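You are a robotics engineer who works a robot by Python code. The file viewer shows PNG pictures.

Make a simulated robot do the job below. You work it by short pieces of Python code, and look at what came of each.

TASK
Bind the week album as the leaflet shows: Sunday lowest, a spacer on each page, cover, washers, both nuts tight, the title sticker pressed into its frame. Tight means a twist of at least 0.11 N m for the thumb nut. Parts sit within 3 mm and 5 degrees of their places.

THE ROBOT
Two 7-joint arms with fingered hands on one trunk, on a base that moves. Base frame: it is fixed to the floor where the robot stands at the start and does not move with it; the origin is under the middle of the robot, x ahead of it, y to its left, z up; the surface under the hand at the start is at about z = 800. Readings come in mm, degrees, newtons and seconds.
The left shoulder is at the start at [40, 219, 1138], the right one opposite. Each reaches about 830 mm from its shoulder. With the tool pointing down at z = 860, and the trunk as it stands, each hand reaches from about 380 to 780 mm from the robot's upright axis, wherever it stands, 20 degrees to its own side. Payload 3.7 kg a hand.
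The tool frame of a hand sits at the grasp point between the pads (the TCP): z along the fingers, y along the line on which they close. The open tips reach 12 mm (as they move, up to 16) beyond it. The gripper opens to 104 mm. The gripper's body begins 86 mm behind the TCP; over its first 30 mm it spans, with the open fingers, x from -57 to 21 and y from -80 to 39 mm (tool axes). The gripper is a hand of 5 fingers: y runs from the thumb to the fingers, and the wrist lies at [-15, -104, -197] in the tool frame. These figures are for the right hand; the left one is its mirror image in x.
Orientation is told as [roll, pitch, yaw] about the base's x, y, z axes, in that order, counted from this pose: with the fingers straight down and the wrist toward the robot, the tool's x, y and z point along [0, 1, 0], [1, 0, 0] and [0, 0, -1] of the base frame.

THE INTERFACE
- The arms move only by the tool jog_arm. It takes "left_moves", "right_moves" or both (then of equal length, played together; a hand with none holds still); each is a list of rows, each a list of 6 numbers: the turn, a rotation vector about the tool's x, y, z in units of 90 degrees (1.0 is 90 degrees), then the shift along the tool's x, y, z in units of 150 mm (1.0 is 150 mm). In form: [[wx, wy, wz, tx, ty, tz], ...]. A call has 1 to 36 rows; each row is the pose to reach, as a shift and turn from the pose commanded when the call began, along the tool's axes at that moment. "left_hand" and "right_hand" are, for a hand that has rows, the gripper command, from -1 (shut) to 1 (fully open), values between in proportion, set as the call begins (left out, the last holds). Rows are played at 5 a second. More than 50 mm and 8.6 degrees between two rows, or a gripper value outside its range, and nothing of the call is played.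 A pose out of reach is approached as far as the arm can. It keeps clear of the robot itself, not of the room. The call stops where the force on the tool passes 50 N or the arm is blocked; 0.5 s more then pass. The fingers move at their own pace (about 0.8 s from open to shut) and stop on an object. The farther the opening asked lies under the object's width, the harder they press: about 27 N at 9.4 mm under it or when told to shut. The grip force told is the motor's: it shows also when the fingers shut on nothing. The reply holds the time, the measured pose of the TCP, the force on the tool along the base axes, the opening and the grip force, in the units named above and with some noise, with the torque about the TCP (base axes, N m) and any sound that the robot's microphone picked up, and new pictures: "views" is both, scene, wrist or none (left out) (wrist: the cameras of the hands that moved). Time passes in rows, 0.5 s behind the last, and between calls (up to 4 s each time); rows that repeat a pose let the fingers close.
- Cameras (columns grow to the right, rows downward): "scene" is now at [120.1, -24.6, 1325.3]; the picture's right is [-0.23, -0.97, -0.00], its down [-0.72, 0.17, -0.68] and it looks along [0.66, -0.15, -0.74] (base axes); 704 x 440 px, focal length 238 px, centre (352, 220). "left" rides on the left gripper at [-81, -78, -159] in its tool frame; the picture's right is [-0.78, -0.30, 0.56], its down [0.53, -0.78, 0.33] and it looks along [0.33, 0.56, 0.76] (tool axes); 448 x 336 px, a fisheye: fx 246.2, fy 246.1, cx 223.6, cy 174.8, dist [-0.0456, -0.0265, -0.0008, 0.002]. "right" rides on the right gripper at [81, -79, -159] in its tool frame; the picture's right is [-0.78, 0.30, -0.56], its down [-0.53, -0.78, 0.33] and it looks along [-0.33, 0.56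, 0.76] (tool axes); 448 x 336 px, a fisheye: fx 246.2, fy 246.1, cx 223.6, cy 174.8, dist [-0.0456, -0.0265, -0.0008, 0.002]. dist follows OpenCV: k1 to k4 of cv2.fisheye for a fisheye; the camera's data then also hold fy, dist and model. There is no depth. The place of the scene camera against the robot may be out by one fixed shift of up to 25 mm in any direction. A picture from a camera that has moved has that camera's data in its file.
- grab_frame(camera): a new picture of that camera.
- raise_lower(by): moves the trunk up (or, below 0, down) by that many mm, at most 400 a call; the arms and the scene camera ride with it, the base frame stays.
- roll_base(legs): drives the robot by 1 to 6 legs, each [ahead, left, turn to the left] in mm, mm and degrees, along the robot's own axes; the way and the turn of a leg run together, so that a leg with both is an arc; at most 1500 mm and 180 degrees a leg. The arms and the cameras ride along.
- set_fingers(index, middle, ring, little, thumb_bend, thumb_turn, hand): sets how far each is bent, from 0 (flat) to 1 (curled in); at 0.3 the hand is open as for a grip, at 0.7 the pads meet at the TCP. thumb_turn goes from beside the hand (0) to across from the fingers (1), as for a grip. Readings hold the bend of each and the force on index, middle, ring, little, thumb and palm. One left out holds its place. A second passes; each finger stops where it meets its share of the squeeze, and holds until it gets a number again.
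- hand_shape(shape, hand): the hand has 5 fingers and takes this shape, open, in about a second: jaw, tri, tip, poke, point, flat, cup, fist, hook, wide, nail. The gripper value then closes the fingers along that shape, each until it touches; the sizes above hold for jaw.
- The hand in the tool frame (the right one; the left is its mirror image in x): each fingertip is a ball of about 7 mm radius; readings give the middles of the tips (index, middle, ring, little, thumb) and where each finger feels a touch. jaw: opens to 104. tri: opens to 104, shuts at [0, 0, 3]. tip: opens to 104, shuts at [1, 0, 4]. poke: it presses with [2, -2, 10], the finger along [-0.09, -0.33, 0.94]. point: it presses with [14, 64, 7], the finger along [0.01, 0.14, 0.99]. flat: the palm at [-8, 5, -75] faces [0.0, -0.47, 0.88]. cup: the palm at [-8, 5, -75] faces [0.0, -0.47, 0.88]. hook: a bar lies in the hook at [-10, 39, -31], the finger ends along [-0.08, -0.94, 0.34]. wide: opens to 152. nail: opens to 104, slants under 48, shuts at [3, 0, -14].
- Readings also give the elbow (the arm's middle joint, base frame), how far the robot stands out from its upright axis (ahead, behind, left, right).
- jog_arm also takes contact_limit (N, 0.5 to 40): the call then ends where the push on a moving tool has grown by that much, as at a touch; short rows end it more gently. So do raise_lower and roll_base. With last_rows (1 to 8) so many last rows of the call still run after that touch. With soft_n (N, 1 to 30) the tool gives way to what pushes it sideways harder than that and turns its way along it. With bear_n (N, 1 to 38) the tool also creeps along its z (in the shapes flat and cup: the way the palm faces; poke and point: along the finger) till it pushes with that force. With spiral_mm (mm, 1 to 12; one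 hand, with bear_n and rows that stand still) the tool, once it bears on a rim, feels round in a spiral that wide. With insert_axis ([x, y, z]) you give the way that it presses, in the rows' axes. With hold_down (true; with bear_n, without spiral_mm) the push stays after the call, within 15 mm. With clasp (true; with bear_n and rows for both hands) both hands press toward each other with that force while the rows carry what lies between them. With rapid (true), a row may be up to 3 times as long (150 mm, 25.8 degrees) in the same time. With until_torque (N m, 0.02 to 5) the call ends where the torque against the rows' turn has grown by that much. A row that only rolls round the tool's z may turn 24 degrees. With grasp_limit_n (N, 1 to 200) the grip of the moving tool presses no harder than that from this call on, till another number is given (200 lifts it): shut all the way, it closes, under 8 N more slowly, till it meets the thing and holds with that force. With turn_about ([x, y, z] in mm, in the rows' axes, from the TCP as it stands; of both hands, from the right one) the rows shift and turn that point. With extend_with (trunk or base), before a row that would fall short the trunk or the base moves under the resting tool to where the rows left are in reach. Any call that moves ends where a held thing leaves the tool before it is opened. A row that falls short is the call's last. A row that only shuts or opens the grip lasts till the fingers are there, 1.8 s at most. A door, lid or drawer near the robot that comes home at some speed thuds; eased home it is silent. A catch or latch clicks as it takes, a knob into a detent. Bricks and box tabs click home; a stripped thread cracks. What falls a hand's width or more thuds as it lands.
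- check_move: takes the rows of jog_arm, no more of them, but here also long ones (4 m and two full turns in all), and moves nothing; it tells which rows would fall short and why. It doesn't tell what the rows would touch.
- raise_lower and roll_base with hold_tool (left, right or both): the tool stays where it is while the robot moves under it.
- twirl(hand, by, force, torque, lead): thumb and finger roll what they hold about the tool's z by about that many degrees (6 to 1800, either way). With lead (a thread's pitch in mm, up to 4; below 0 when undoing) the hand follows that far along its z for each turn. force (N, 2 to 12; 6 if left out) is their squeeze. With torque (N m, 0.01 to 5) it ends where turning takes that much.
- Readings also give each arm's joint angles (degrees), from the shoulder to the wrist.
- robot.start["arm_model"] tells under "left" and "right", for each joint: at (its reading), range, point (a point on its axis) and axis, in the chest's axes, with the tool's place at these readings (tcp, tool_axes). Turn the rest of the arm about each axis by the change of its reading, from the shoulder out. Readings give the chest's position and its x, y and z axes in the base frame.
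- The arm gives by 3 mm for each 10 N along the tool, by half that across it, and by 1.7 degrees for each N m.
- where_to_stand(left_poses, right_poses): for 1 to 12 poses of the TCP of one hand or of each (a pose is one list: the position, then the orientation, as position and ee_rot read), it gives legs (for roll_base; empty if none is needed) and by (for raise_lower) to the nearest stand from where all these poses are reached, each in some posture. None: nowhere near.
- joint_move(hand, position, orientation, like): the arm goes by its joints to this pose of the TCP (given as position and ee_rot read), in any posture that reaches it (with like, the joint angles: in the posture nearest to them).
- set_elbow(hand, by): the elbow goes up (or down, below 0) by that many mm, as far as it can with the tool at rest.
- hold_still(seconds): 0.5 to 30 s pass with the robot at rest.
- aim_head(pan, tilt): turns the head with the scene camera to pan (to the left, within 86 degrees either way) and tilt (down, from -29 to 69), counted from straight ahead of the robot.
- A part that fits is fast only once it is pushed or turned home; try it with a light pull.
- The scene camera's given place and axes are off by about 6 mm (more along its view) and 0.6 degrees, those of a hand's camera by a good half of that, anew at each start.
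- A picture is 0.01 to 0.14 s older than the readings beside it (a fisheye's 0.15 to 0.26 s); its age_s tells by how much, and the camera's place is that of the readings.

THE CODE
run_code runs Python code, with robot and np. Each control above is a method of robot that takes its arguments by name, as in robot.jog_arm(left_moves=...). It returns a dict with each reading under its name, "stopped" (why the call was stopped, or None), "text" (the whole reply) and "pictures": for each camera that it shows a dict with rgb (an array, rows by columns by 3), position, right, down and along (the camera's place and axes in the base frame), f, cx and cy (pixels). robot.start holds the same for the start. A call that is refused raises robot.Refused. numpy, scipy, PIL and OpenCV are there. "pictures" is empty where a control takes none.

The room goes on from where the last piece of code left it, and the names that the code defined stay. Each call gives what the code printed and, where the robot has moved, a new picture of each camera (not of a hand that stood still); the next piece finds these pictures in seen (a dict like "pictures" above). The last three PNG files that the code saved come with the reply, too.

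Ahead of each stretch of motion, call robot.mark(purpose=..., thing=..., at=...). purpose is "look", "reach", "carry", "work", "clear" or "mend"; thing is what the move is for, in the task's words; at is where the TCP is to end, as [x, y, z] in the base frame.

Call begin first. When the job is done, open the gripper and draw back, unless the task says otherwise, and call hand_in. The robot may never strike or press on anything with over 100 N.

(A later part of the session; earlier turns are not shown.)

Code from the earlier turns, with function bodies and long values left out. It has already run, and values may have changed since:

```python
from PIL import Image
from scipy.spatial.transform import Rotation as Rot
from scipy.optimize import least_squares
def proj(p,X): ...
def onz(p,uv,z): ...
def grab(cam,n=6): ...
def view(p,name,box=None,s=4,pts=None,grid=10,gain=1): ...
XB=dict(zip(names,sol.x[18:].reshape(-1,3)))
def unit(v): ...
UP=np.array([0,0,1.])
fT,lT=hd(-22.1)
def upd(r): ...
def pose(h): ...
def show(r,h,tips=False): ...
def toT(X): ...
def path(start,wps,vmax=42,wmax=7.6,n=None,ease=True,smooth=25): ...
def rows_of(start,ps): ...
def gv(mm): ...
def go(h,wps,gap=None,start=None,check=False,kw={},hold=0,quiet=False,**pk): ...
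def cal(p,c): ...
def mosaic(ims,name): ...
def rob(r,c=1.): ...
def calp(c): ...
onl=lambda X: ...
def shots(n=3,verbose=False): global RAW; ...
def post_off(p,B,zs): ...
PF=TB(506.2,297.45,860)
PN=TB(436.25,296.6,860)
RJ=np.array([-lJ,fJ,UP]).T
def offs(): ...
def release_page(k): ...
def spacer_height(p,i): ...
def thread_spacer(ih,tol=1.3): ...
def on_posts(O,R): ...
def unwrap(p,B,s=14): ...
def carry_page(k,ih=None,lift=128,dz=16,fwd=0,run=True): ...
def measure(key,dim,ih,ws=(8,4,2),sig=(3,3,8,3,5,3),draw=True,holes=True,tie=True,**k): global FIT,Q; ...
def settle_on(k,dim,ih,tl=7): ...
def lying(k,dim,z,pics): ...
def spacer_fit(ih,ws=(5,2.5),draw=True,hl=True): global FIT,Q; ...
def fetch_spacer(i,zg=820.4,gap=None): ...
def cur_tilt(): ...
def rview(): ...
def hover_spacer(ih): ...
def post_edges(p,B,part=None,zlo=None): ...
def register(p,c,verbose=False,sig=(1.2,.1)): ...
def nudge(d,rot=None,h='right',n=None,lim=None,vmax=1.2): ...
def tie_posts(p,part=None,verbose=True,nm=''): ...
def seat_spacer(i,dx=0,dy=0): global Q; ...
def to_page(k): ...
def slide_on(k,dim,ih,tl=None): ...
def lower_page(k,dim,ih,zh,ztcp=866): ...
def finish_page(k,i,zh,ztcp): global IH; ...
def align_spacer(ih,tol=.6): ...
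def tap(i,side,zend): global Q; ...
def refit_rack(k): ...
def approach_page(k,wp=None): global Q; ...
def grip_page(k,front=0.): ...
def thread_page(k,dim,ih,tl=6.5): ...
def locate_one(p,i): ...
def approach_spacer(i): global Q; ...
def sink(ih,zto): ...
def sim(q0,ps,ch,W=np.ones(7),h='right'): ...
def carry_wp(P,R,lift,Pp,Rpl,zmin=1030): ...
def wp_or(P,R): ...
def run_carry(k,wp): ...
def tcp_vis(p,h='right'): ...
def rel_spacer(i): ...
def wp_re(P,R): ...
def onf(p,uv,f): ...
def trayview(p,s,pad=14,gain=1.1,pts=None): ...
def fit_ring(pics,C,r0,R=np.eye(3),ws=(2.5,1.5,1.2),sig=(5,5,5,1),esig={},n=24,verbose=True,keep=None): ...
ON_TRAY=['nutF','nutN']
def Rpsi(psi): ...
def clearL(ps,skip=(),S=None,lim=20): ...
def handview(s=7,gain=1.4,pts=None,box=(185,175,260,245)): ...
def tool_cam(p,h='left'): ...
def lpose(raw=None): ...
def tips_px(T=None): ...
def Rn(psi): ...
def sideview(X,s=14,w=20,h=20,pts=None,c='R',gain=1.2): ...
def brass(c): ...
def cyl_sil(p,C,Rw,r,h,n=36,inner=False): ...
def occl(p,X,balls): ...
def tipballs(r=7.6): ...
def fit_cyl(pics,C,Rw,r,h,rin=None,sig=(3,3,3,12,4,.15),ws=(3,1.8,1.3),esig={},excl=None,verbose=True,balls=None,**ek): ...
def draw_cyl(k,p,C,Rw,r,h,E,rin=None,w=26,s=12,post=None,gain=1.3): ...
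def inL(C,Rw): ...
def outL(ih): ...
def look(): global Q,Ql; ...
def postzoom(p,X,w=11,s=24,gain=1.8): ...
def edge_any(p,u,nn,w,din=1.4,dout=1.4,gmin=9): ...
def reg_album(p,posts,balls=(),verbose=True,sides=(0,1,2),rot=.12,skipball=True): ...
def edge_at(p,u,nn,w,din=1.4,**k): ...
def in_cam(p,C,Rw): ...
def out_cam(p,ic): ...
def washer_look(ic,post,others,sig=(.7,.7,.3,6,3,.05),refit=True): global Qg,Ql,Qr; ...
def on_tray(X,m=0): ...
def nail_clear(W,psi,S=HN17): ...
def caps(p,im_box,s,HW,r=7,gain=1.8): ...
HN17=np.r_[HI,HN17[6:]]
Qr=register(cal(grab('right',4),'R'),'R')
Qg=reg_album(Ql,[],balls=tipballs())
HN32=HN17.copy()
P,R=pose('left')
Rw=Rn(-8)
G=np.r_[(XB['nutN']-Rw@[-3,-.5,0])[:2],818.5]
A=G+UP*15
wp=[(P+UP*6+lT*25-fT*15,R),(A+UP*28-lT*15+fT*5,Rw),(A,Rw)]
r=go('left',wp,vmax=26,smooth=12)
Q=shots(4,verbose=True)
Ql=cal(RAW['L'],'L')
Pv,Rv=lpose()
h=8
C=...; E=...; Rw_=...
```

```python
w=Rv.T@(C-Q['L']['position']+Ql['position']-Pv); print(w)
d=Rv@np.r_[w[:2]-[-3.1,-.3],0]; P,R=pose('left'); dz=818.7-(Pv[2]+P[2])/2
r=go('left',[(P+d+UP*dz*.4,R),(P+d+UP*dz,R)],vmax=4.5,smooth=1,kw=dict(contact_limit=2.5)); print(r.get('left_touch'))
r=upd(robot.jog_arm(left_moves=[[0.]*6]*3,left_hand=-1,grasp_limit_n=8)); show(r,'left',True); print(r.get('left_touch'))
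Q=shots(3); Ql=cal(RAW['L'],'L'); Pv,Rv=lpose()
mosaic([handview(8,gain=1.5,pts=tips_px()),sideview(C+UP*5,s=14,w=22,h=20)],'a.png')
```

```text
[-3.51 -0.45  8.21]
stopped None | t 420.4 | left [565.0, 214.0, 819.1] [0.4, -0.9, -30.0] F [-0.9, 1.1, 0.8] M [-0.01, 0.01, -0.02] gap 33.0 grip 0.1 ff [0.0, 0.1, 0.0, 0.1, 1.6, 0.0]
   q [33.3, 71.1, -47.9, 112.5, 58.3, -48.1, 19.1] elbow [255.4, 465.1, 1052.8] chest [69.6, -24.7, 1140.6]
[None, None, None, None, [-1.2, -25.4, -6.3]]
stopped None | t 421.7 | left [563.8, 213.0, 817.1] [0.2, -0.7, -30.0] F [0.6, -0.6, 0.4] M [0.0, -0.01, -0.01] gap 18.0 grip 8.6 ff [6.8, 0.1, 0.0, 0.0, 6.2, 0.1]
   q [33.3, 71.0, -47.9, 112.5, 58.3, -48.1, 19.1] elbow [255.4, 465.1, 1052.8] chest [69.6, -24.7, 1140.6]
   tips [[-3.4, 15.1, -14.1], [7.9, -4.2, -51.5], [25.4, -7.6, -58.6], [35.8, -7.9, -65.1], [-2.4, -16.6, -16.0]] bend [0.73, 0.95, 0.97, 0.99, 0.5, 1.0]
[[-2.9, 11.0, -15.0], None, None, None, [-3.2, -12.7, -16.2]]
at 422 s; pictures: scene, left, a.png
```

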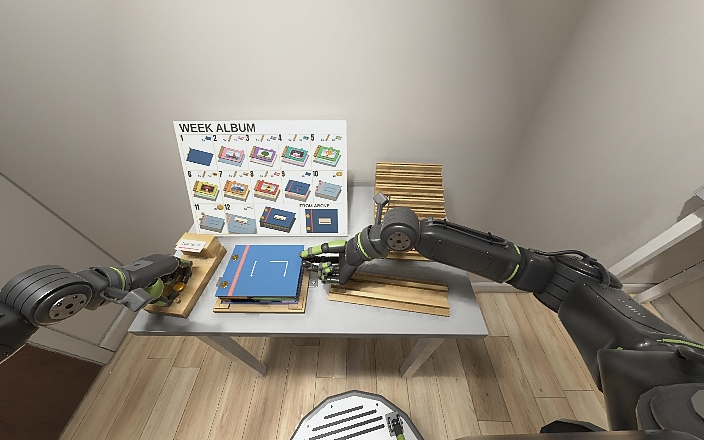

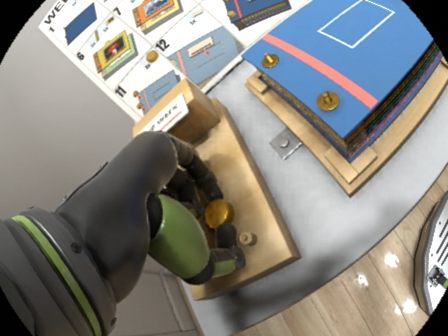

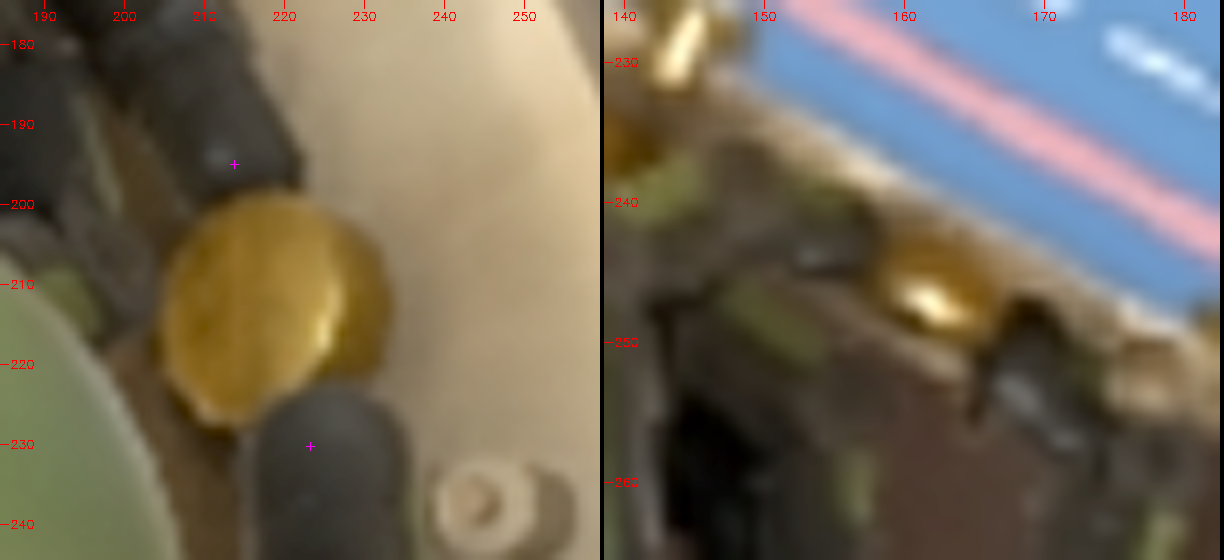

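```python
C,Rw_,E=fit_cyl(dict(L=Q['L']),np.r_[XB['nutN'][:2],827.],np.eye(3),11,8,sig=(2,2,.01,.01,.01,.2),ws=(2.5,1.8,1.3),balls=tipballs(6.5)); NC=in_cam(Q['L'],C,Rw_); NI=inL(*out_cam(Ql,NC)); print(NC[0],NI[0])
P,R=pose('left'); Rt=Rn(8); B=PN+UP*19-Rt@NI[0]
robot.mark(purpose='carry',thing='first thumb nut',at=[float(x) for x in B-UP*17])
ps=[(P+UP*4,R),(P+UP*12,R)]; ps+=path(ps[-1],[(P+UP*42-lT*8,R),(B+UP*10+lT*40,Rt),(B+UP*3,Rt),(B,Rt)],vmax=26,smooth=12); print(clearL(ps,S=HN17,skip=('nutN',)))
r=upd(robot.jog_arm(left_moves=rows_of((P,R),ps))); show(r,'left',True); print(r.get('left_touch')); ON_TRAY.remove('nutN')
def nut_look(ic,post,others,sig=(1,1,.6,8,4,.1),useR=True,ws=(2.5,1.6,1.2),refit=True):
    global Qg,Qr,Ql
    RAW['L']=grab('left',6); Ql=cal(RAW['L'],'L'); Qr=register(cal(grab('right',6),'R'),'R'); Qg=reg_album(Ql,others,balls=tipballs())
    C,Rw=out_cam(Qg,ic); print('as last held vs post',RJ.T@(C-post)); E=[]
    wsh=proj(Qg,post-UP*5)[0]
    if refit:
        C,Rw,E=fit_cyl(dict(L=Qg,R=Qr) if useR else dict(L=Qg),C,Rw,11,8,sig=sig,ws=ws,esig=dict(R=.7),balls=tipballs(6.8),excl=lambda k,u:k=='L' and np.linalg.norm(u-wsh)<10.5)
        print('refit: head underside vs post',RJ.T@(C-post),'collar end',RJ.T@(C-Rw[:,2]*3-post),'normal',RJ.T@Rw[:,2])
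    mosaic([draw_cyl('L',Qg,C,Rw,11,8,E,None,post=post,w=26,s=12,gain=1.6),draw_cyl('R',Qr,C,Rw,11,8,E,w=18,s=17,post=post,gain=1.5)],'a.png'); return in_cam(Qg,C,Rw),RJ.T@(C-post)
NC1,e=nut_look(NC,PN,[PF])
```

```text
in tool [-2.38  0.18 -9.2 ] normal in tool [ 0.01  0.01 -1.  ] tilt 0.0 r 10.97 {'L': (32, 0.23)}
[ -1.25  31.36 190.47] [-1.83 -1.27 -8.98]
{'sticker': (15.2, 1, 13), 'nutF': (13.5, 0, 22), 'PN': (18.3, 9, 36)}
stopped None | t 424.7 | left [517.2, 115.0, 871.4] [-0.3, -0.9, -14.2] F [0.3, -0.1, 0.0] M [0.02, 0.0, 0.02] gap 15.9 grip 7.9 ff [9.0, 0.1, 0.0, 0.0, 8.9, 0.0]
   q [41.5, 56.8, -50.3, 131.6, 37.8, -81.6, 56.0] elbow [306.8, 420.8, 1009.2] chest [68.6, -23.4, 1138.6]
   tips [[-2.6, 15.1, -13.5], [7.5, -1.5, -58.1], [24.3, -3.9, -66.1], [35.9, -6.3, -71.0], [-2.8, -17.7, -15.2]] bend [0.73, 1.0, 1.0, 1.0, 0.5, 1.0]
[[-1.5, 11.1, -13.9], None, None, None, [-2.3, -11.0, -15.4]]
reg: cam shift [ 0.72  0.29 -0.74] rot [0.01 0.01 0.01] cover [ 0.09  0.06 -0.  ] 56 0.13 6 [-0.  -0.1 -0.   0.   0.  -0.2]
as last held vs post [-0.95 -1.64 20.85]
in tool [-3.67 -0.21 -8.09] normal in tool [ 0.1   0.01 -0.99] tilt 6.3 r 10.99 {'L': (27, 0.27), 'R': (30, 0.31)}
refit: head underside vs post [-0.02 -0.66 20.74] collar end [ 0.3  -0.61 17.76] normal [-0.11 -0.02  0.99]
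at 425 s; pictures: scene, left, a.png
```

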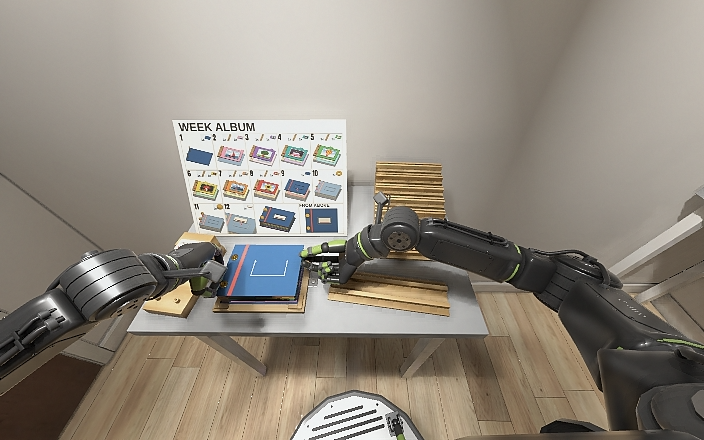

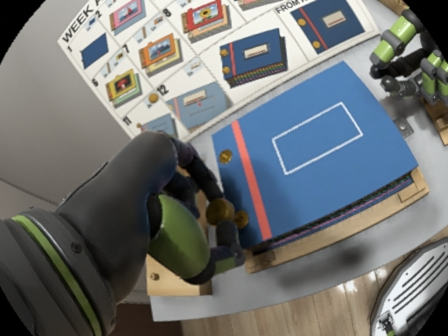

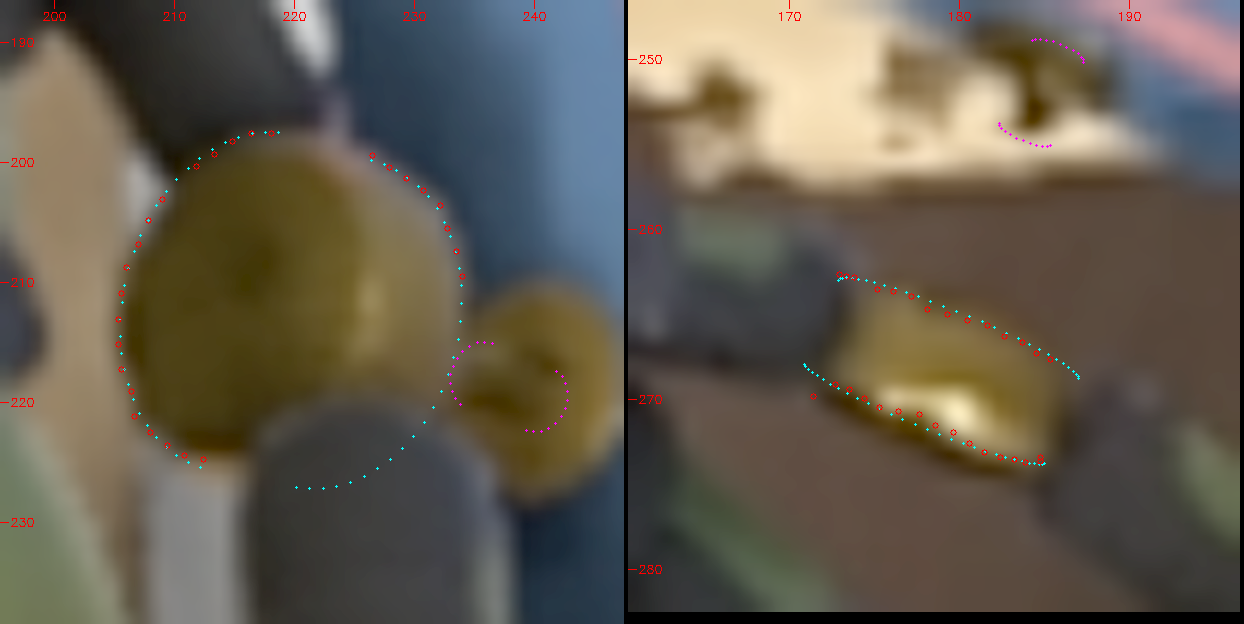

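```python
def move_held(C,Rw,steps,level=1.,**k):
    """steps: shifts of the held thing's centre in jig axes; its axis is brought upright on the way"""
    P,R=pose('left'); Cr=P+(C-(Qg['position']-Ql['position'])-lpose()[0]); w=np.cross(Rw[:,2],UP)*level; wp=[]
    for s in steps: D=Rot.from_rotvec(w).as_matrix(); wp.append((Cr+RJ@np.array(s,float)+D@(P-Cr),D@R))
    return go('left',wp,**k)
C,Rw=out_cam(Qg,NC1)
r=move_held(C,Rw,[[-e[0],-e[1],-9],[-e[0],-e[1],4.6-e[2]]],vmax=3.5,wmax=1.8,smooth=.5); print(r.get('left_touch'))
NC2,e=nut_look(NC1,PN,[PF],sig=(.6,.6,.4,4,3,.05))
```

```text
stopped None | t 426.9 | left [519.1, 115.6, 854.6] [6.4, -0.4, -14.3] F [-0.4, -0.4, -0.1] M [-0.01, 0.0, -0.01] gap 15.5 grip 7.9 ff [8.3, 0.0, 0.0, 0.0, 8.3, 0.0]
   q [42.4, 52.8, -54.6, 130.5, 30.9, -87.3, 54.7] elbow [316.6, 405.9, 996.9] chest [68.6, -23.5, 1138.6]
[[-2.0, 9.8, -14.1], None, None, None, [-2.6, -12.3, -15.2]]
reg: cam shift [-0.17  0.78  0.29] rot [ 0.03 -0.03 -0.  ] cover [ 0.12  0.06 -0.02] 55 0.21 5 [-0.1 -0.1 -0.   0.  -0.1]
as last held vs post [-1.11  0.83  4.04]
in tool [-2.85 -0.4  -9.81] normal in tool [ 0.03 -0.04 -1.  ] tilt 5.3 r 11.00 {'L': (24, 0.14), 'R': (29, 0.37)}
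refit: head underside vs post [-0.82 -0.03  4.63] collar end [-1.07  0.08  1.64] normal [ 0.08 -0.04  1.  ]
at 427 s; pictures: scene, left, a.png
```

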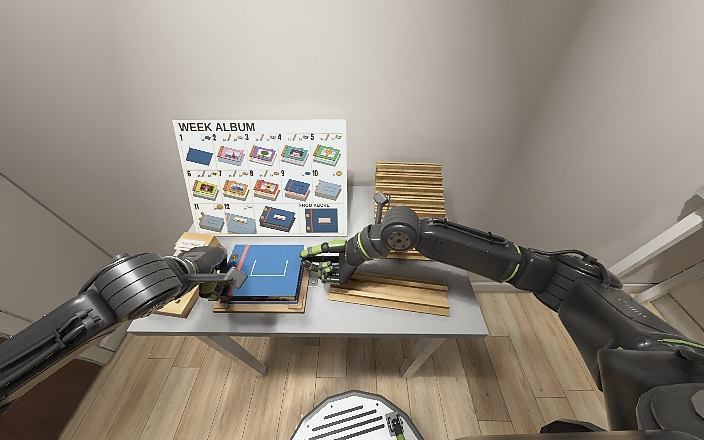

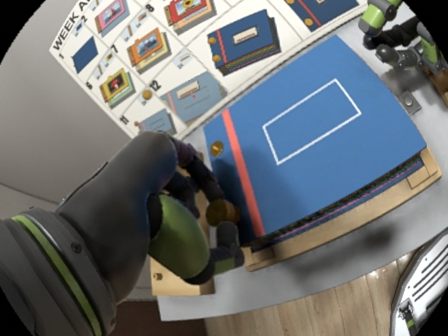

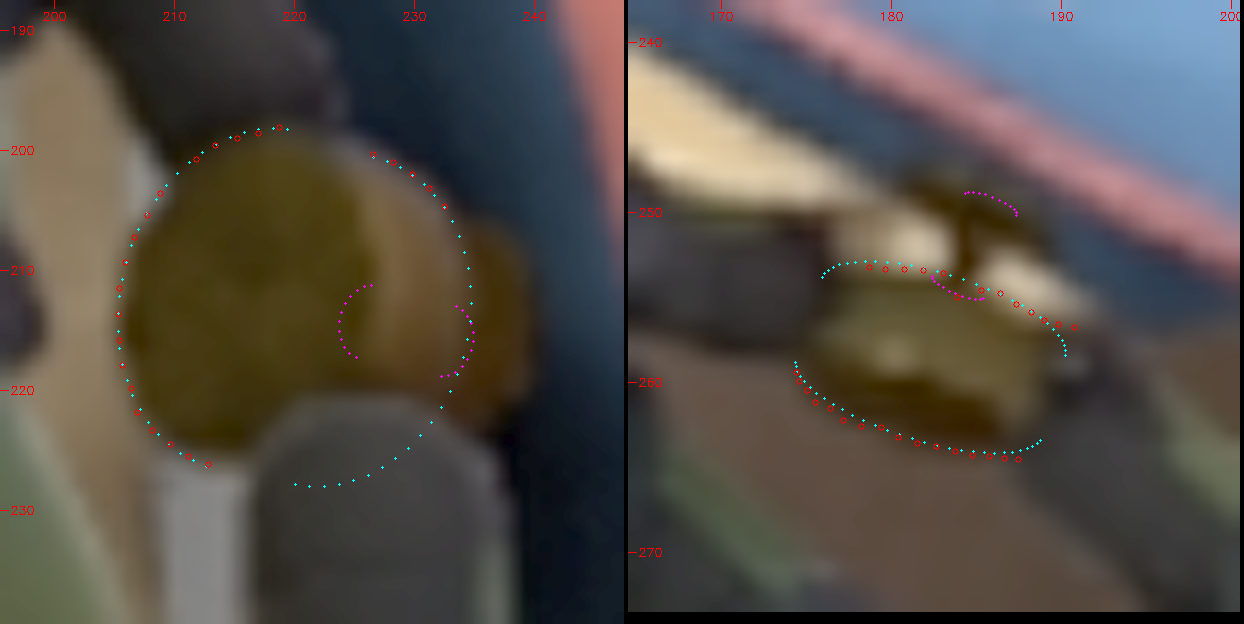

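```python
def fit_nut(pics,C,Rw,h=8.5,r=11,sig=(1,1,1,6,3,1,.1),ws=(2,1.4,1.2),esig=dict(L=.35,R=.6),excl=None,balls=None):
    C0,R0_,v=np.array(C,float),Rw,np.zeros(7); sig=np.array(sig,float); balls=tipballs(6.8) if balls is None else balls; Rt=lpose()[1]
    get=lambda v:(C0+Rt@(v[:3]*sig[:3]),Rot.from_rotvec(np.radians(Rt[:,1]*v[3]*sig[3]+Rt[:,0]*v[4]*sig[4])).as_matrix()@R0_,h+v[5]*sig[5],r+v[6]*sig[6])
    for w in ws:
        C,Rw,hh,rr=get(v); E=[]
        for k,p in pics.items():
            d,top,u,nn=cyl_sil(p,C,Rw,rr,hh,40); L_=[(d[i],top[i],u[i],nn[i]) for i in range(40)]
            if k=='L':
                d2,_,u2,n2=cyl_sil(p,C+Rw[:,2]*hh,Rw,rr,0,40); vv=unit((Rw.T@(p['position']-C))[:2]); L_+=[(d2[i],True,u2[i],n2[i]) for i in range(40) if d2[i,:2]@vv>.35]
            for dd,t,uu,n1 in L_:
                if occl(p,C+Rw@(dd*rr+[0,0,hh*t]),balls) or (excl and excl(k,uu,t)): continue
                e=edge_any(p,uu,n1,w,gmin=6)
                if e is not None: E.append((k,dd,t,False,e,n1))
        def er(v):
            C,Rw,hh,rr=get(v); return np.array([(proj(pics[k],C+Rw@(d*rr+[0,0,hh*t]))[0]-e)@nn for k,d,t,_,e,nn in E])
        s_=np.array([esig[e[0]] for e in E]); v=least_squares(lambda v:np.r_[rob(er(v)/s_,1.5),v],v).x
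    C,Rw,hh,rr=get(v); print('h %.2f r %.2f'%(hh,rr),'normal',RJ.T@Rw[:,2],{k:(sum(e[0]==k for e in E),round(float(np.std(er(v)[[e[0]==k for e in E]])),2)) for k in pics})
    return C,Rw,hh,E
C,Rw=out_cam(Qg,NC1); Qg2=dict(Qg); Qg2['rgb']=grab('left',12)['rgb']
C,Rw,hh,E=fit_nut(dict(L=Qg2,R=Qr),C,Rw); print('underside vs post',RJ.T@(C-PN)); NC2=in_cam(Qg,C,Rw)
mosaic([draw_cyl('L',Qg2,C,Rw,11,hh,E,None,post=PN,w=22,s=14,gain=2),draw_cyl('R',Qr,C,Rw,11,hh,E,w=14,s=22,post=PN,gain=1.5)],'a.png')
```

```text
h 9.28 r 10.85 normal [-0.01 -0.01  1.  ] {'L': (46, 0.38), 'R': (34, 0.4)}
underside vs post [-0.51 -0.16  4.11]
at 427 s; pictures: a.png
```

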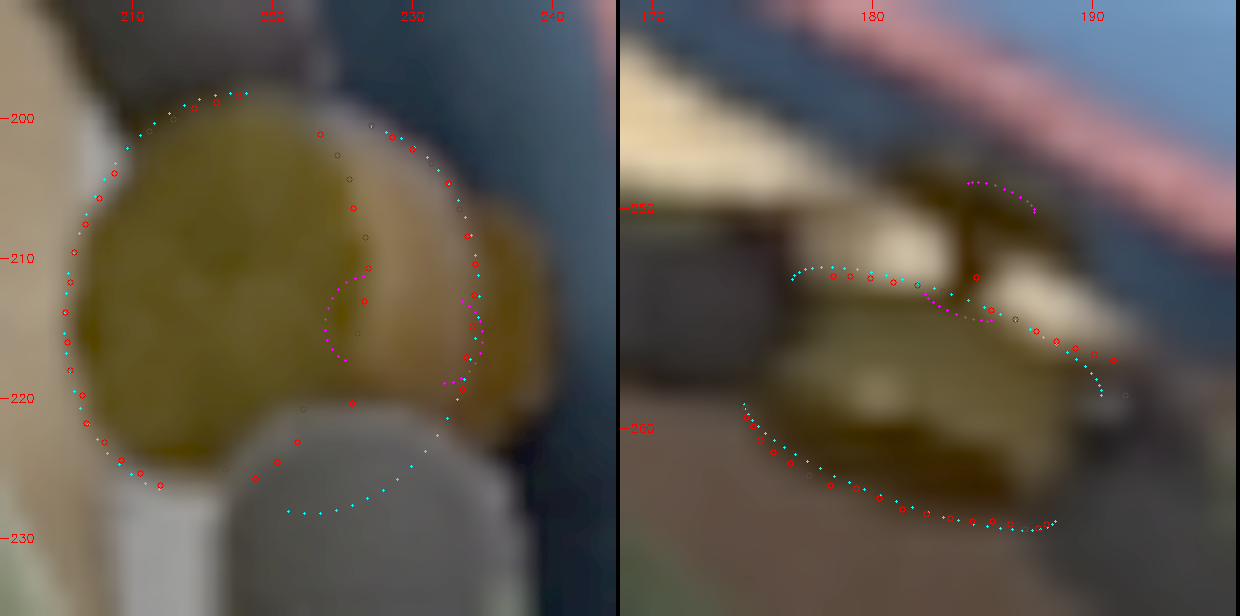

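```python
def nut_look(ic,post,others,refit=True,sig=(.7,.7,.5,5,3,.15,.05)):
    global Qg,Qr,Ql
    RAW['L']=grab('left',10); Ql=cal(RAW['L'],'L'); Qr=register(cal(grab('right',6),'R'),'R'); Qg=reg_album(Ql,others,balls=tipballs())
    C,Rw=out_cam(Qg,ic) if isinstance(ic,tuple) else (ic,np.eye(3)); print('guess vs post',RJ.T@(C-post),'normal',RJ.T@Rw[:,2]); E=[]; hh=9.2
    if refit:
        C,Rw,hh,E=fit_nut(dict(L=Qg,R=Qr),C,Rw,9.2,10.9,sig=sig); print('underside vs post',RJ.T@(C-post))
    mosaic([draw_cyl('L',Qg,C,Rw,10.9,hh,E,None,post=post,w=24,s=13,gain=1.8),draw_cyl('R',Qr,C,Rw,10.9,hh,E,w=16,s=19,post=post,gain=1.5)],'a.png'); return in_cam(Qg,C,Rw),RJ.T@(C-post)
r=nudge([[.5,.15,-.8],[.5,.15,-7]],h='left',vmax=1.0,lim=2.5); print(r.get('left_touch'))
NC3,e=nut_look(NC2,PN,[PF])
```

```text
stopped stopped in row 8 (left hand): the force on the tool changed by as much as was asked; the commanded pose now lies on the row's line, as far along as the tool got | t 429.2 | left [518.0, 115.7, 849.0] [6.4, -0.3, -14.5] F [-0.7, -0.7, 0.1] M [0.02, 0.04, 0.02] gap 15.7 grip 8.3 ff [9.2, 0.0, 0.1, 0.0, 7.9, 0.0]
   q [41.7, 52.7, -54.9, 130.3, 30.2, -86.7, 54.8] elbow [318.1, 406.9, 995.3] chest [68.7, -23.7, 1138.6]
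[[-2.4, 9.6, -15.1], None, None, None, [-3.6, -12.2, -15.1]]
reg: cam shift [ 0.14  0.74 -0.1 ] rot [ 0.04 -0.   -0.01] cover [ 0.13  0.07 -0.02] 54 0.29 5 [-0.1 -0.2 -0.1 -0.1  0.1]
guess vs post [ 0.53 -0.34 -1.49] normal [-0.01 -0.01  1.  ]
h 9.25 r 10.86 normal [-0.1   0.01  0.99] {'L': (47, 0.31), 'R': (33, 0.44)}
underside vs post [ 1.13 -0.71 -0.51]
at 429 s; pictures: scene, left, a.png
```

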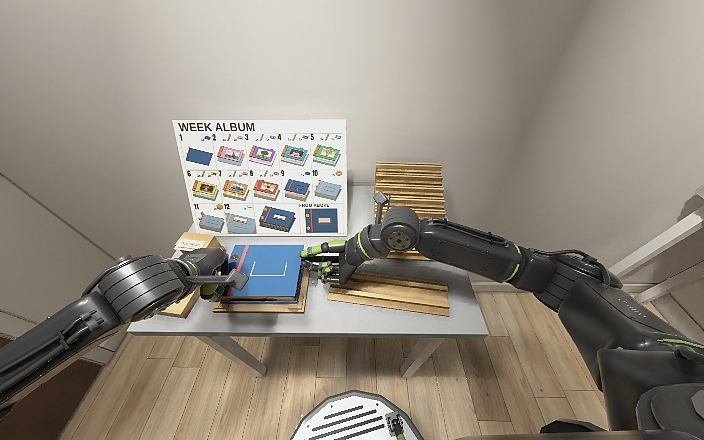

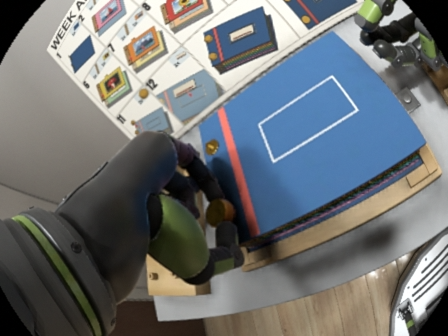

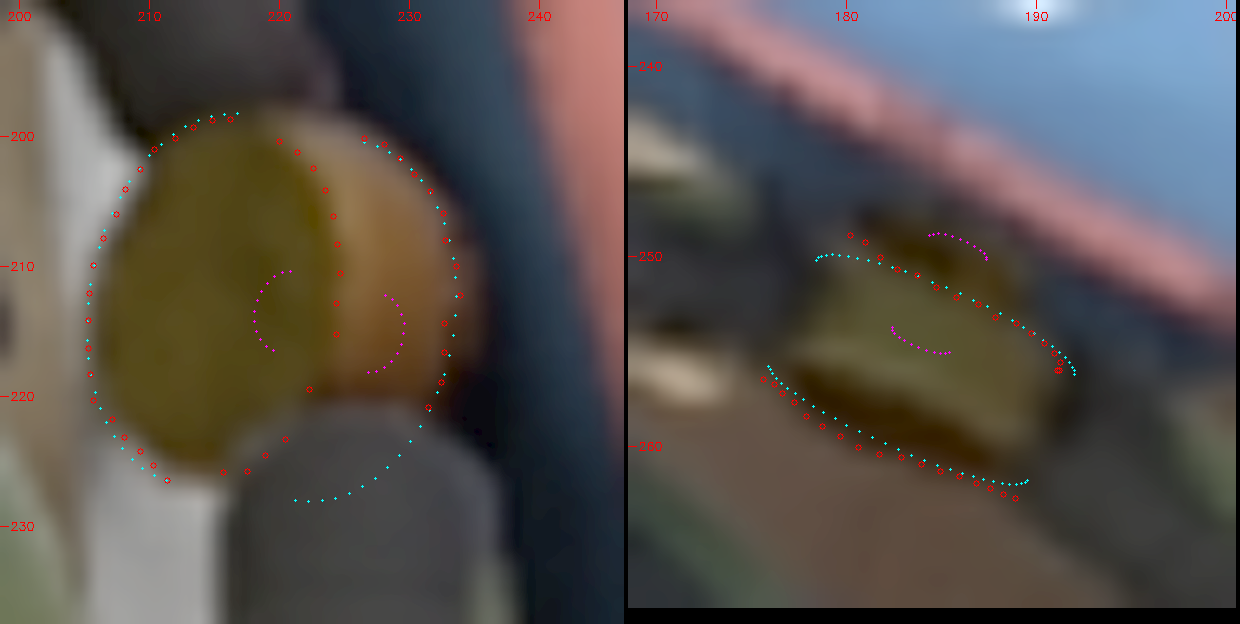

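```python
robot.mark(purpose='work',thing='first thumb nut',at=[float(x) for x in pose('left')[0]])
P,R=pose('left'); Pv,Rv=lpose(); Pg=Pv+Qg['position']-Ql['position']      # registered TCP
Rt=Rn(8); Bt=np.r_[PN[:2],862.8]-Rt@[-3.2,-.8,-14.6]; d=Bt-Pg; print('shift',RJ.T@d)
ps=[(P,R)]*2+path((P,R),[(P+d,Rt@Rv.T@R)],n=3)
r=upd(robot.jog_arm(left_moves=rows_of((P,R),ps),left_hand=gv(24))); show(r,'left',True); print(r.get('left_touch'))
_,e=nut_look(PN-UP*1,PN,[PF],sig=(1,1,1,6,6,.1,.05))
```

```text
shift [ 0.68  0.03 -1.73]
stopped None | t 431.2 | left [519.5, 113.9, 848.5] [0.0, -1.1, -13.8] F [1.1, -0.3, -0.8] M [0.0, 0.03, -0.02] gap 24.3 grip 0.0 ff [0.0, 0.0, 0.0, 0.1, 0.0, 0.0]
   q [38.6, 56.1, -51.9, 130.0, 33.3, -79.1, 56.7] elbow [303.5, 421.3, 998.0] chest [68.5, -23.3, 1138.6]
   tips [[-3.5, 19.7, -14.2], [8.7, -2.9, -46.7], [25.2, -6.8, -55.4], [37.8, -8.0, -61.8], [-2.0, -20.1, -15.0]] bend [0.72, 0.93, 0.95, 0.96, 0.5, 1.0]
None
reg: cam shift [ 0.15  0.3  -0.06] rot [-0.04 -0.02  0.08] cover [-0.21 -0.14  0.07] 54 0.41 3 [1.1 1.2 1. ]
guess vs post [ 0.  0. -1.] normal [0. 0. 1.]
h 9.12 r 10.90 normal [-0.01  0.06  1.  ] {'L': (48, 0.54), 'R': (31, 0.54)}
underside vs post [-1.81  0.04 -3.64]
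at 431 s; pictures: scene, left, a.png
```

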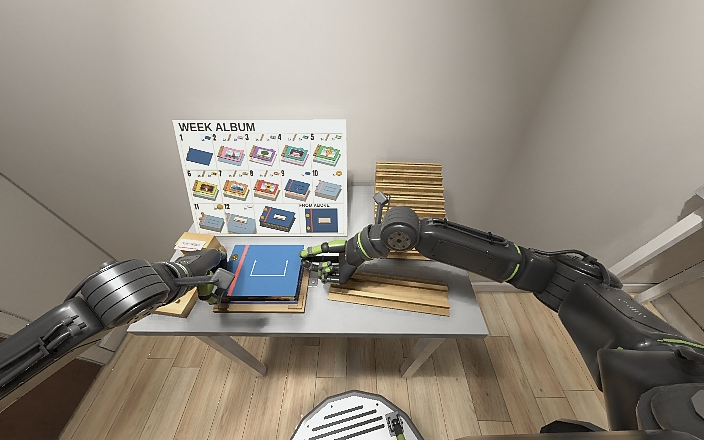

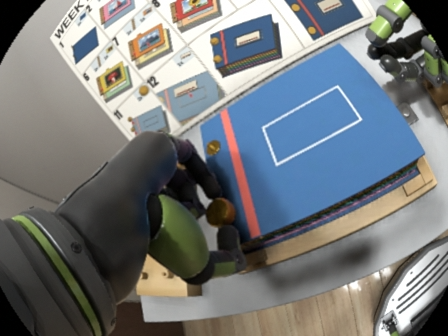

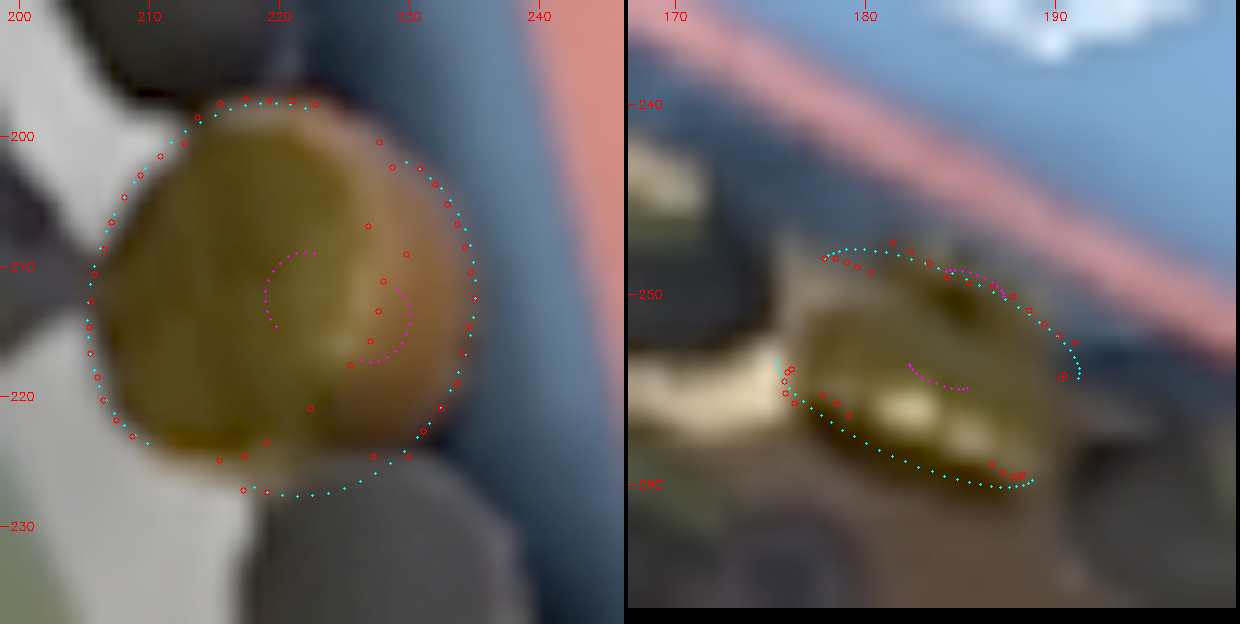

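```python
def nut_on(post,z0=-1.5,draw=True):
    global Qg,Qr,Ql
    RAW['L']=grab('left',10); Ql=cal(RAW['L'],'L'); Qr=register(cal(grab('right',8),'R'),'R'); Qg=reg_album(Ql,[],balls=tipballs())
    C,Rw,hh,E=fit_nut(dict(L=Qg,R=Qr),post+UP*z0,np.eye(3),9.2,10.9,sig=(.3,.3,2,5,5,.1,.05),ws=(2.2,1.3,1.0)); print('underside vs post',RJ.T@(C-post),'hand vs post',RJ.T@(lpose()[0]+Qg['position']-Ql['position']+lpose()[1]@[-3.2,-.8,-14.6]-post))
    if draw: mosaic([draw_cyl('L',Qg,C,Rw,10.9,hh,E,None,post=post,w=24,s=13,gain=1.6),draw_cyl('R',Qr,C,Rw,10.9,hh,E,w=16,s=19,post=post,gain=1.4)],'a.png')
    return (C-post)[2]
z0=nut_on(PN)
```

```text
reg: cam shift [ 0.6   0.57 -0.58] rot [ 0.01 -0.03  0.13] cover [-0.02 -0.02  0.12] 55 0.38 0 []
h 9.29 r 10.90 normal [-0.15  0.03  0.99] {'L': (49, 0.36), 'R': (37, 0.61)}
underside vs post [-0.63  0.34 -3.7 ] hand vs post [-0.75  0.47  2.4 ]
at 431 s; pictures: a.png
```

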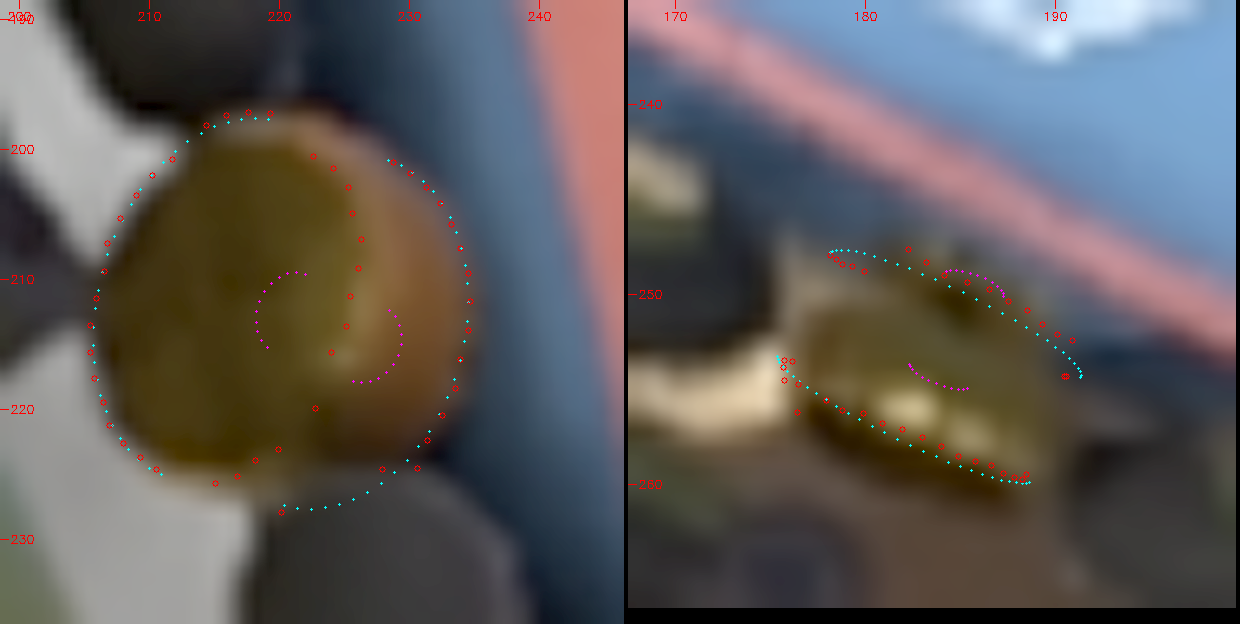

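```python
r=upd(robot.twirl(hand='left',by=360,force=6,torque=0.13,lead=0.6)); print(r['text'][:1800]); print([k for k in r if not k.startswith(('left','right'))])
z1=nut_on(PN,-2.5)
```

```text
clock: 457.5
left_position: [517.5, 112.8, 847.5]
left_ee_rot: [0.0, -1.2, -13.8]
left_force: [-0.5, 0.6, -0.5]
left_mean force: [-0.35, 0.27, -0.02]
left_moment: [0.02, 0.02, 0.0]
left_finger_gap: 25.5
left_gripper_force: 0.1
left_shape: nail
left_bend: [0.71, 0.92, 0.95, 0.96, 0.5, 1.0]
left_finger forces: [0.0, 0.0, 0.1, 0.1, 0.0, 0.0]
left_fingertips: [[-5.1, 20.9, -12.1], [8.2, -2.7, -46.0], [25.2, -6.0, -55.0], [37.3, -6.2, -61.3], [-1.5, -20.4, -15.4]]
left_joint angles: [38.5, 56.0, -51.9, 130.1, 33.1, -79.1, 56.8]
left_elbow: [302.1, 419.2, 1000.5]
right_position: [500.1, -68.7, 881.9]
right_ee_rot: [9.0, 86.1, -102.8]
right_force: [0.0, -0.3, 0.1]
right_mean force: [0.11, -0.19, 0.11]
right_moment: [-0.01, -0.02, 0.0]
right_finger_gap: 9.5
right_gripper_force: 0.1
right_shape: tri
right_bend: [0.67, 0.68, 0.95, 0.96, 0.66, 1.0]
right_finger forces: [0.1, 0.0, 0.0, 0.0, 0.0, 0.1]
right_fingertips: [[9.4, 10.7, 4.1], [-8.0, 9.8, 3.3], [-25.4, -7.1, -55.3], [-37.1, -9.0, -61.9], [0.4, -11.6, 3.2]]
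right_joint angles: [43.1, 40.3, -60.0, 114.4, 70.5, -52.2, 161.5]
right_elbow: [229.6, -464.1, 962.8]
trunk travel left (down, up): [-377.0, 95.0]
robot x, y, heading: [63.8, -26.7, -8.3]
stands out: [487.0, 359.0, 546.0, 485.0]
chest position: [68.5, -23.4, 1138.6]
chest axes: [[0.9899, -0.1421, -0.0013], [0.1421, 0.9899, -0.0005], [0.0014, 0.0003, 1.0]]
head pan, tilt: [-13.1, 47.2]
fingers rolled: 358.0
strokes: 12
['stopped', 'text', 'clock', 'trunk travel left (down, up)', 'robot x, y, heading', 'stands out', 'chest position', 'chest axes', 'head pan, tilt', 'fingers rolled', 'strokes', 'pictures']
reg: cam shift [ 0.52 -1.22  0.59] rot [-0.04 -0.   -0.04] cover [-0.02  0.05 -0.08] 55 0.15 0 []
h 9.26 r 10.90 normal [-0.15  0.04  0.99] {'L': (47, 0.37), 'R': (38, 0.62)}
underside vs post [-0.54  0.76 -3.82] hand vs post [0.81 0.41 2.47]
at 458 s; pictures: scene, a.png
```

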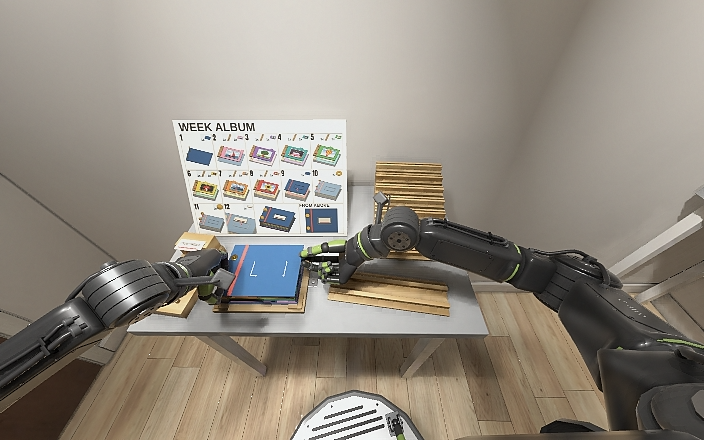

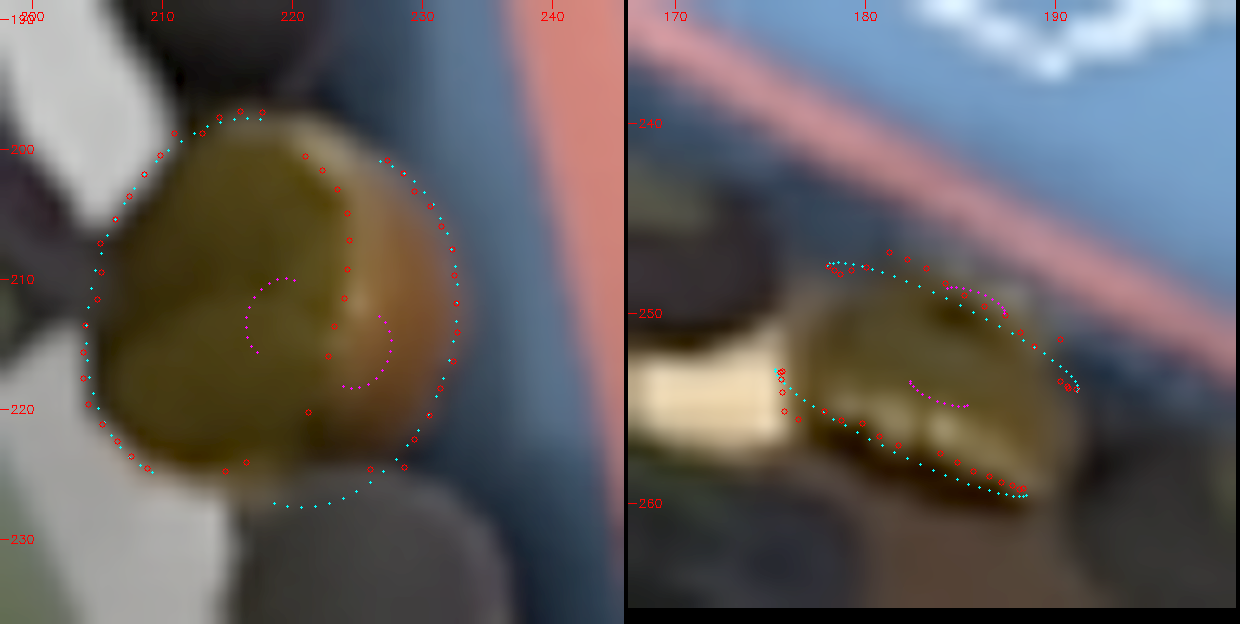

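```python
Qr_prev=Qr
def rep(r): print([l for l in r['text'].split('\n') if not l.startswith(('right_','trunk','robot x','stands','chest','head','left_shape','left_joint','left_elbow','left_bend'))], r['stopped'])
r=upd(robot.twirl(hand='left',by=1800,force=6,torque=0.15,lead=0.25)); rep(r)
z2=nut_on(PN,-4.5,draw=False)
def rz(p,X,s=18,w=15): 
    u=proj(p,X)[0]; return view(p,None,(u[0]-w,u[1]-w+3,u[0]+w,u[1]+w+3),s,grid=5,gain=1.4)
mosaic([rz(Qr_prev,PN),rz(Qr,PN),handview(8,gain=1.6,box=(192,180,250,245))],'a.png')
```

```text
['clock: 526.0', 'left_position: [516.7, 137.6, 841.3]', 'left_ee_rot: [-0.1, 0.6, 130.1]', 'left_force: [-1.6, 6.1, 6.5]', 'left_mean force: [-1.2, 4.98, 5.56]', 'left_moment: [-0.16, -0.15, 0.1]', 'left_finger_gap: 37.1', 'left_gripper_force: 0.0', 'left_finger forces: [0.0, 0.1, 0.0, 0.1, 9.3, 0.1]', 'left_fingertips: [[-1.5, 22.6, -14.6], [9.1, -4.2, -46.6], [25.3, -7.4, -55.6], [35.9, -7.6, -61.8], [-2.7, -23.9, -16.1]]', 'left_touch: [-, -, -, -, [0.1, -27.5, -9.0]]', 'fingers rolled: 982.0', 'strokes: 25', 'stopped: it turns too hard, or the strokes slip, at about 0.10 N m'] it turns too hard, or the strokes slip, at about 0.10 N m
reg: cam shift [-0.   -0.74  0.61] rot [ 0.01 -0.02 -0.04] cover [ 0.    0.03 -0.06] 15 0.54 0 []
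h 9.22 r 10.91 normal [-0.1  -0.01  1.  ] {'L': (16, 0.43), 'R': (39, 0.28)}
underside vs post [-0.43 -0.1  -3.6 ] hand vs post [-29.05  -7.42  -2.14]
at 526 s; pictures: scene, left, a.png
```

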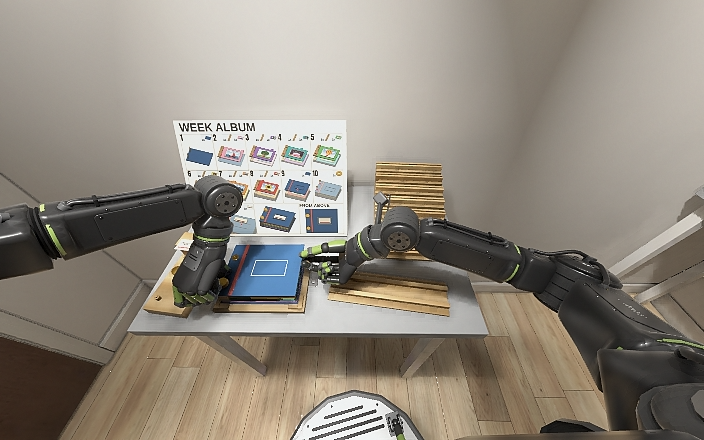

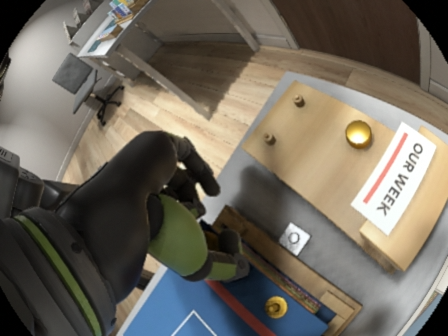

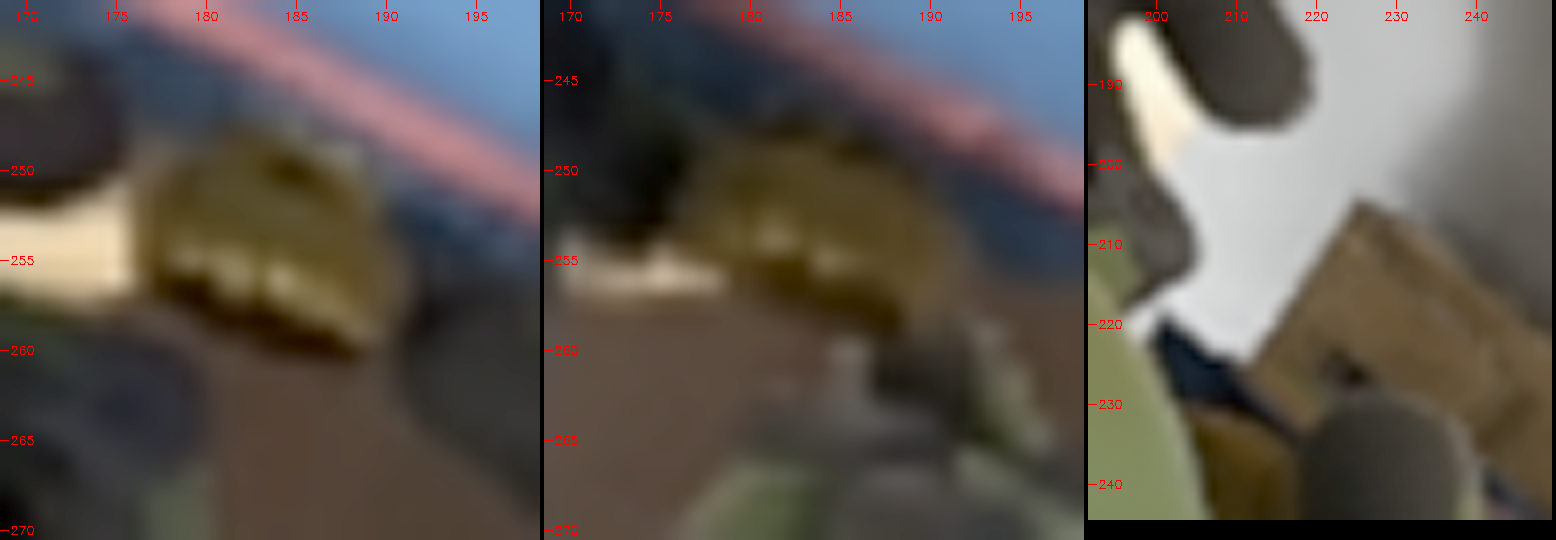

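```python
show(r,'left',True); P,R=pose('left'); print('TCP',toT(P),'thumb touch',toT(P+R@np.array([.1,-27.5,-9])),'vs PN',RJ.T@(P+R@np.array([.1,-27.5,-9])-PN))
Q=shots(3)
a=view(Q['S'],None,(130,170,330,330),5,grid=0,gain=1.2); Image.fromarray(a).save('a.png')
Image.fromarray(Q['L']['rgb']).resize((1120,840),Image.BICUBIC).save('b.png')
view(Q['R'],'c.png',(90,160,260,330),6,grid=0,gain=1.4);
```

```text
stopped it turns too hard, or the strokes slip, at about 0.10 N m | t 526.0 | left [516.7, 137.6, 841.3] [-0.1, 0.6, 130.1] F [-1.6, 6.1, 6.5] M [-0.16, -0.15, 0.1] gap 37.1 grip 0.0 ff [0.0, 0.1, 0.0, 0.1, 9.3, 0.1]
   q [89.6, 31.5, -107.7, 89.0, 99.6, -107.2, -164.2] elbow [437.1, 294.1, 1134.4] chest [69.1, -23.8, 1138.9]
   tips [[-1.5, 22.6, -14.6], [9.1, -4.2, -46.6], [25.3, -7.4, -55.6], [35.9, -7.6, -61.8], [-2.7, -23.9, -16.1]] bend [0.7, 0.93, 0.95, 0.96, 0.43, 1.0]
TCP [426.97 321.89 841.3 ] thumb touch [451.16 309.   850.59] vs PN [-12.22  15.06  -9.41]
at 526 s; pictures: a.png, b.png, c.png
```

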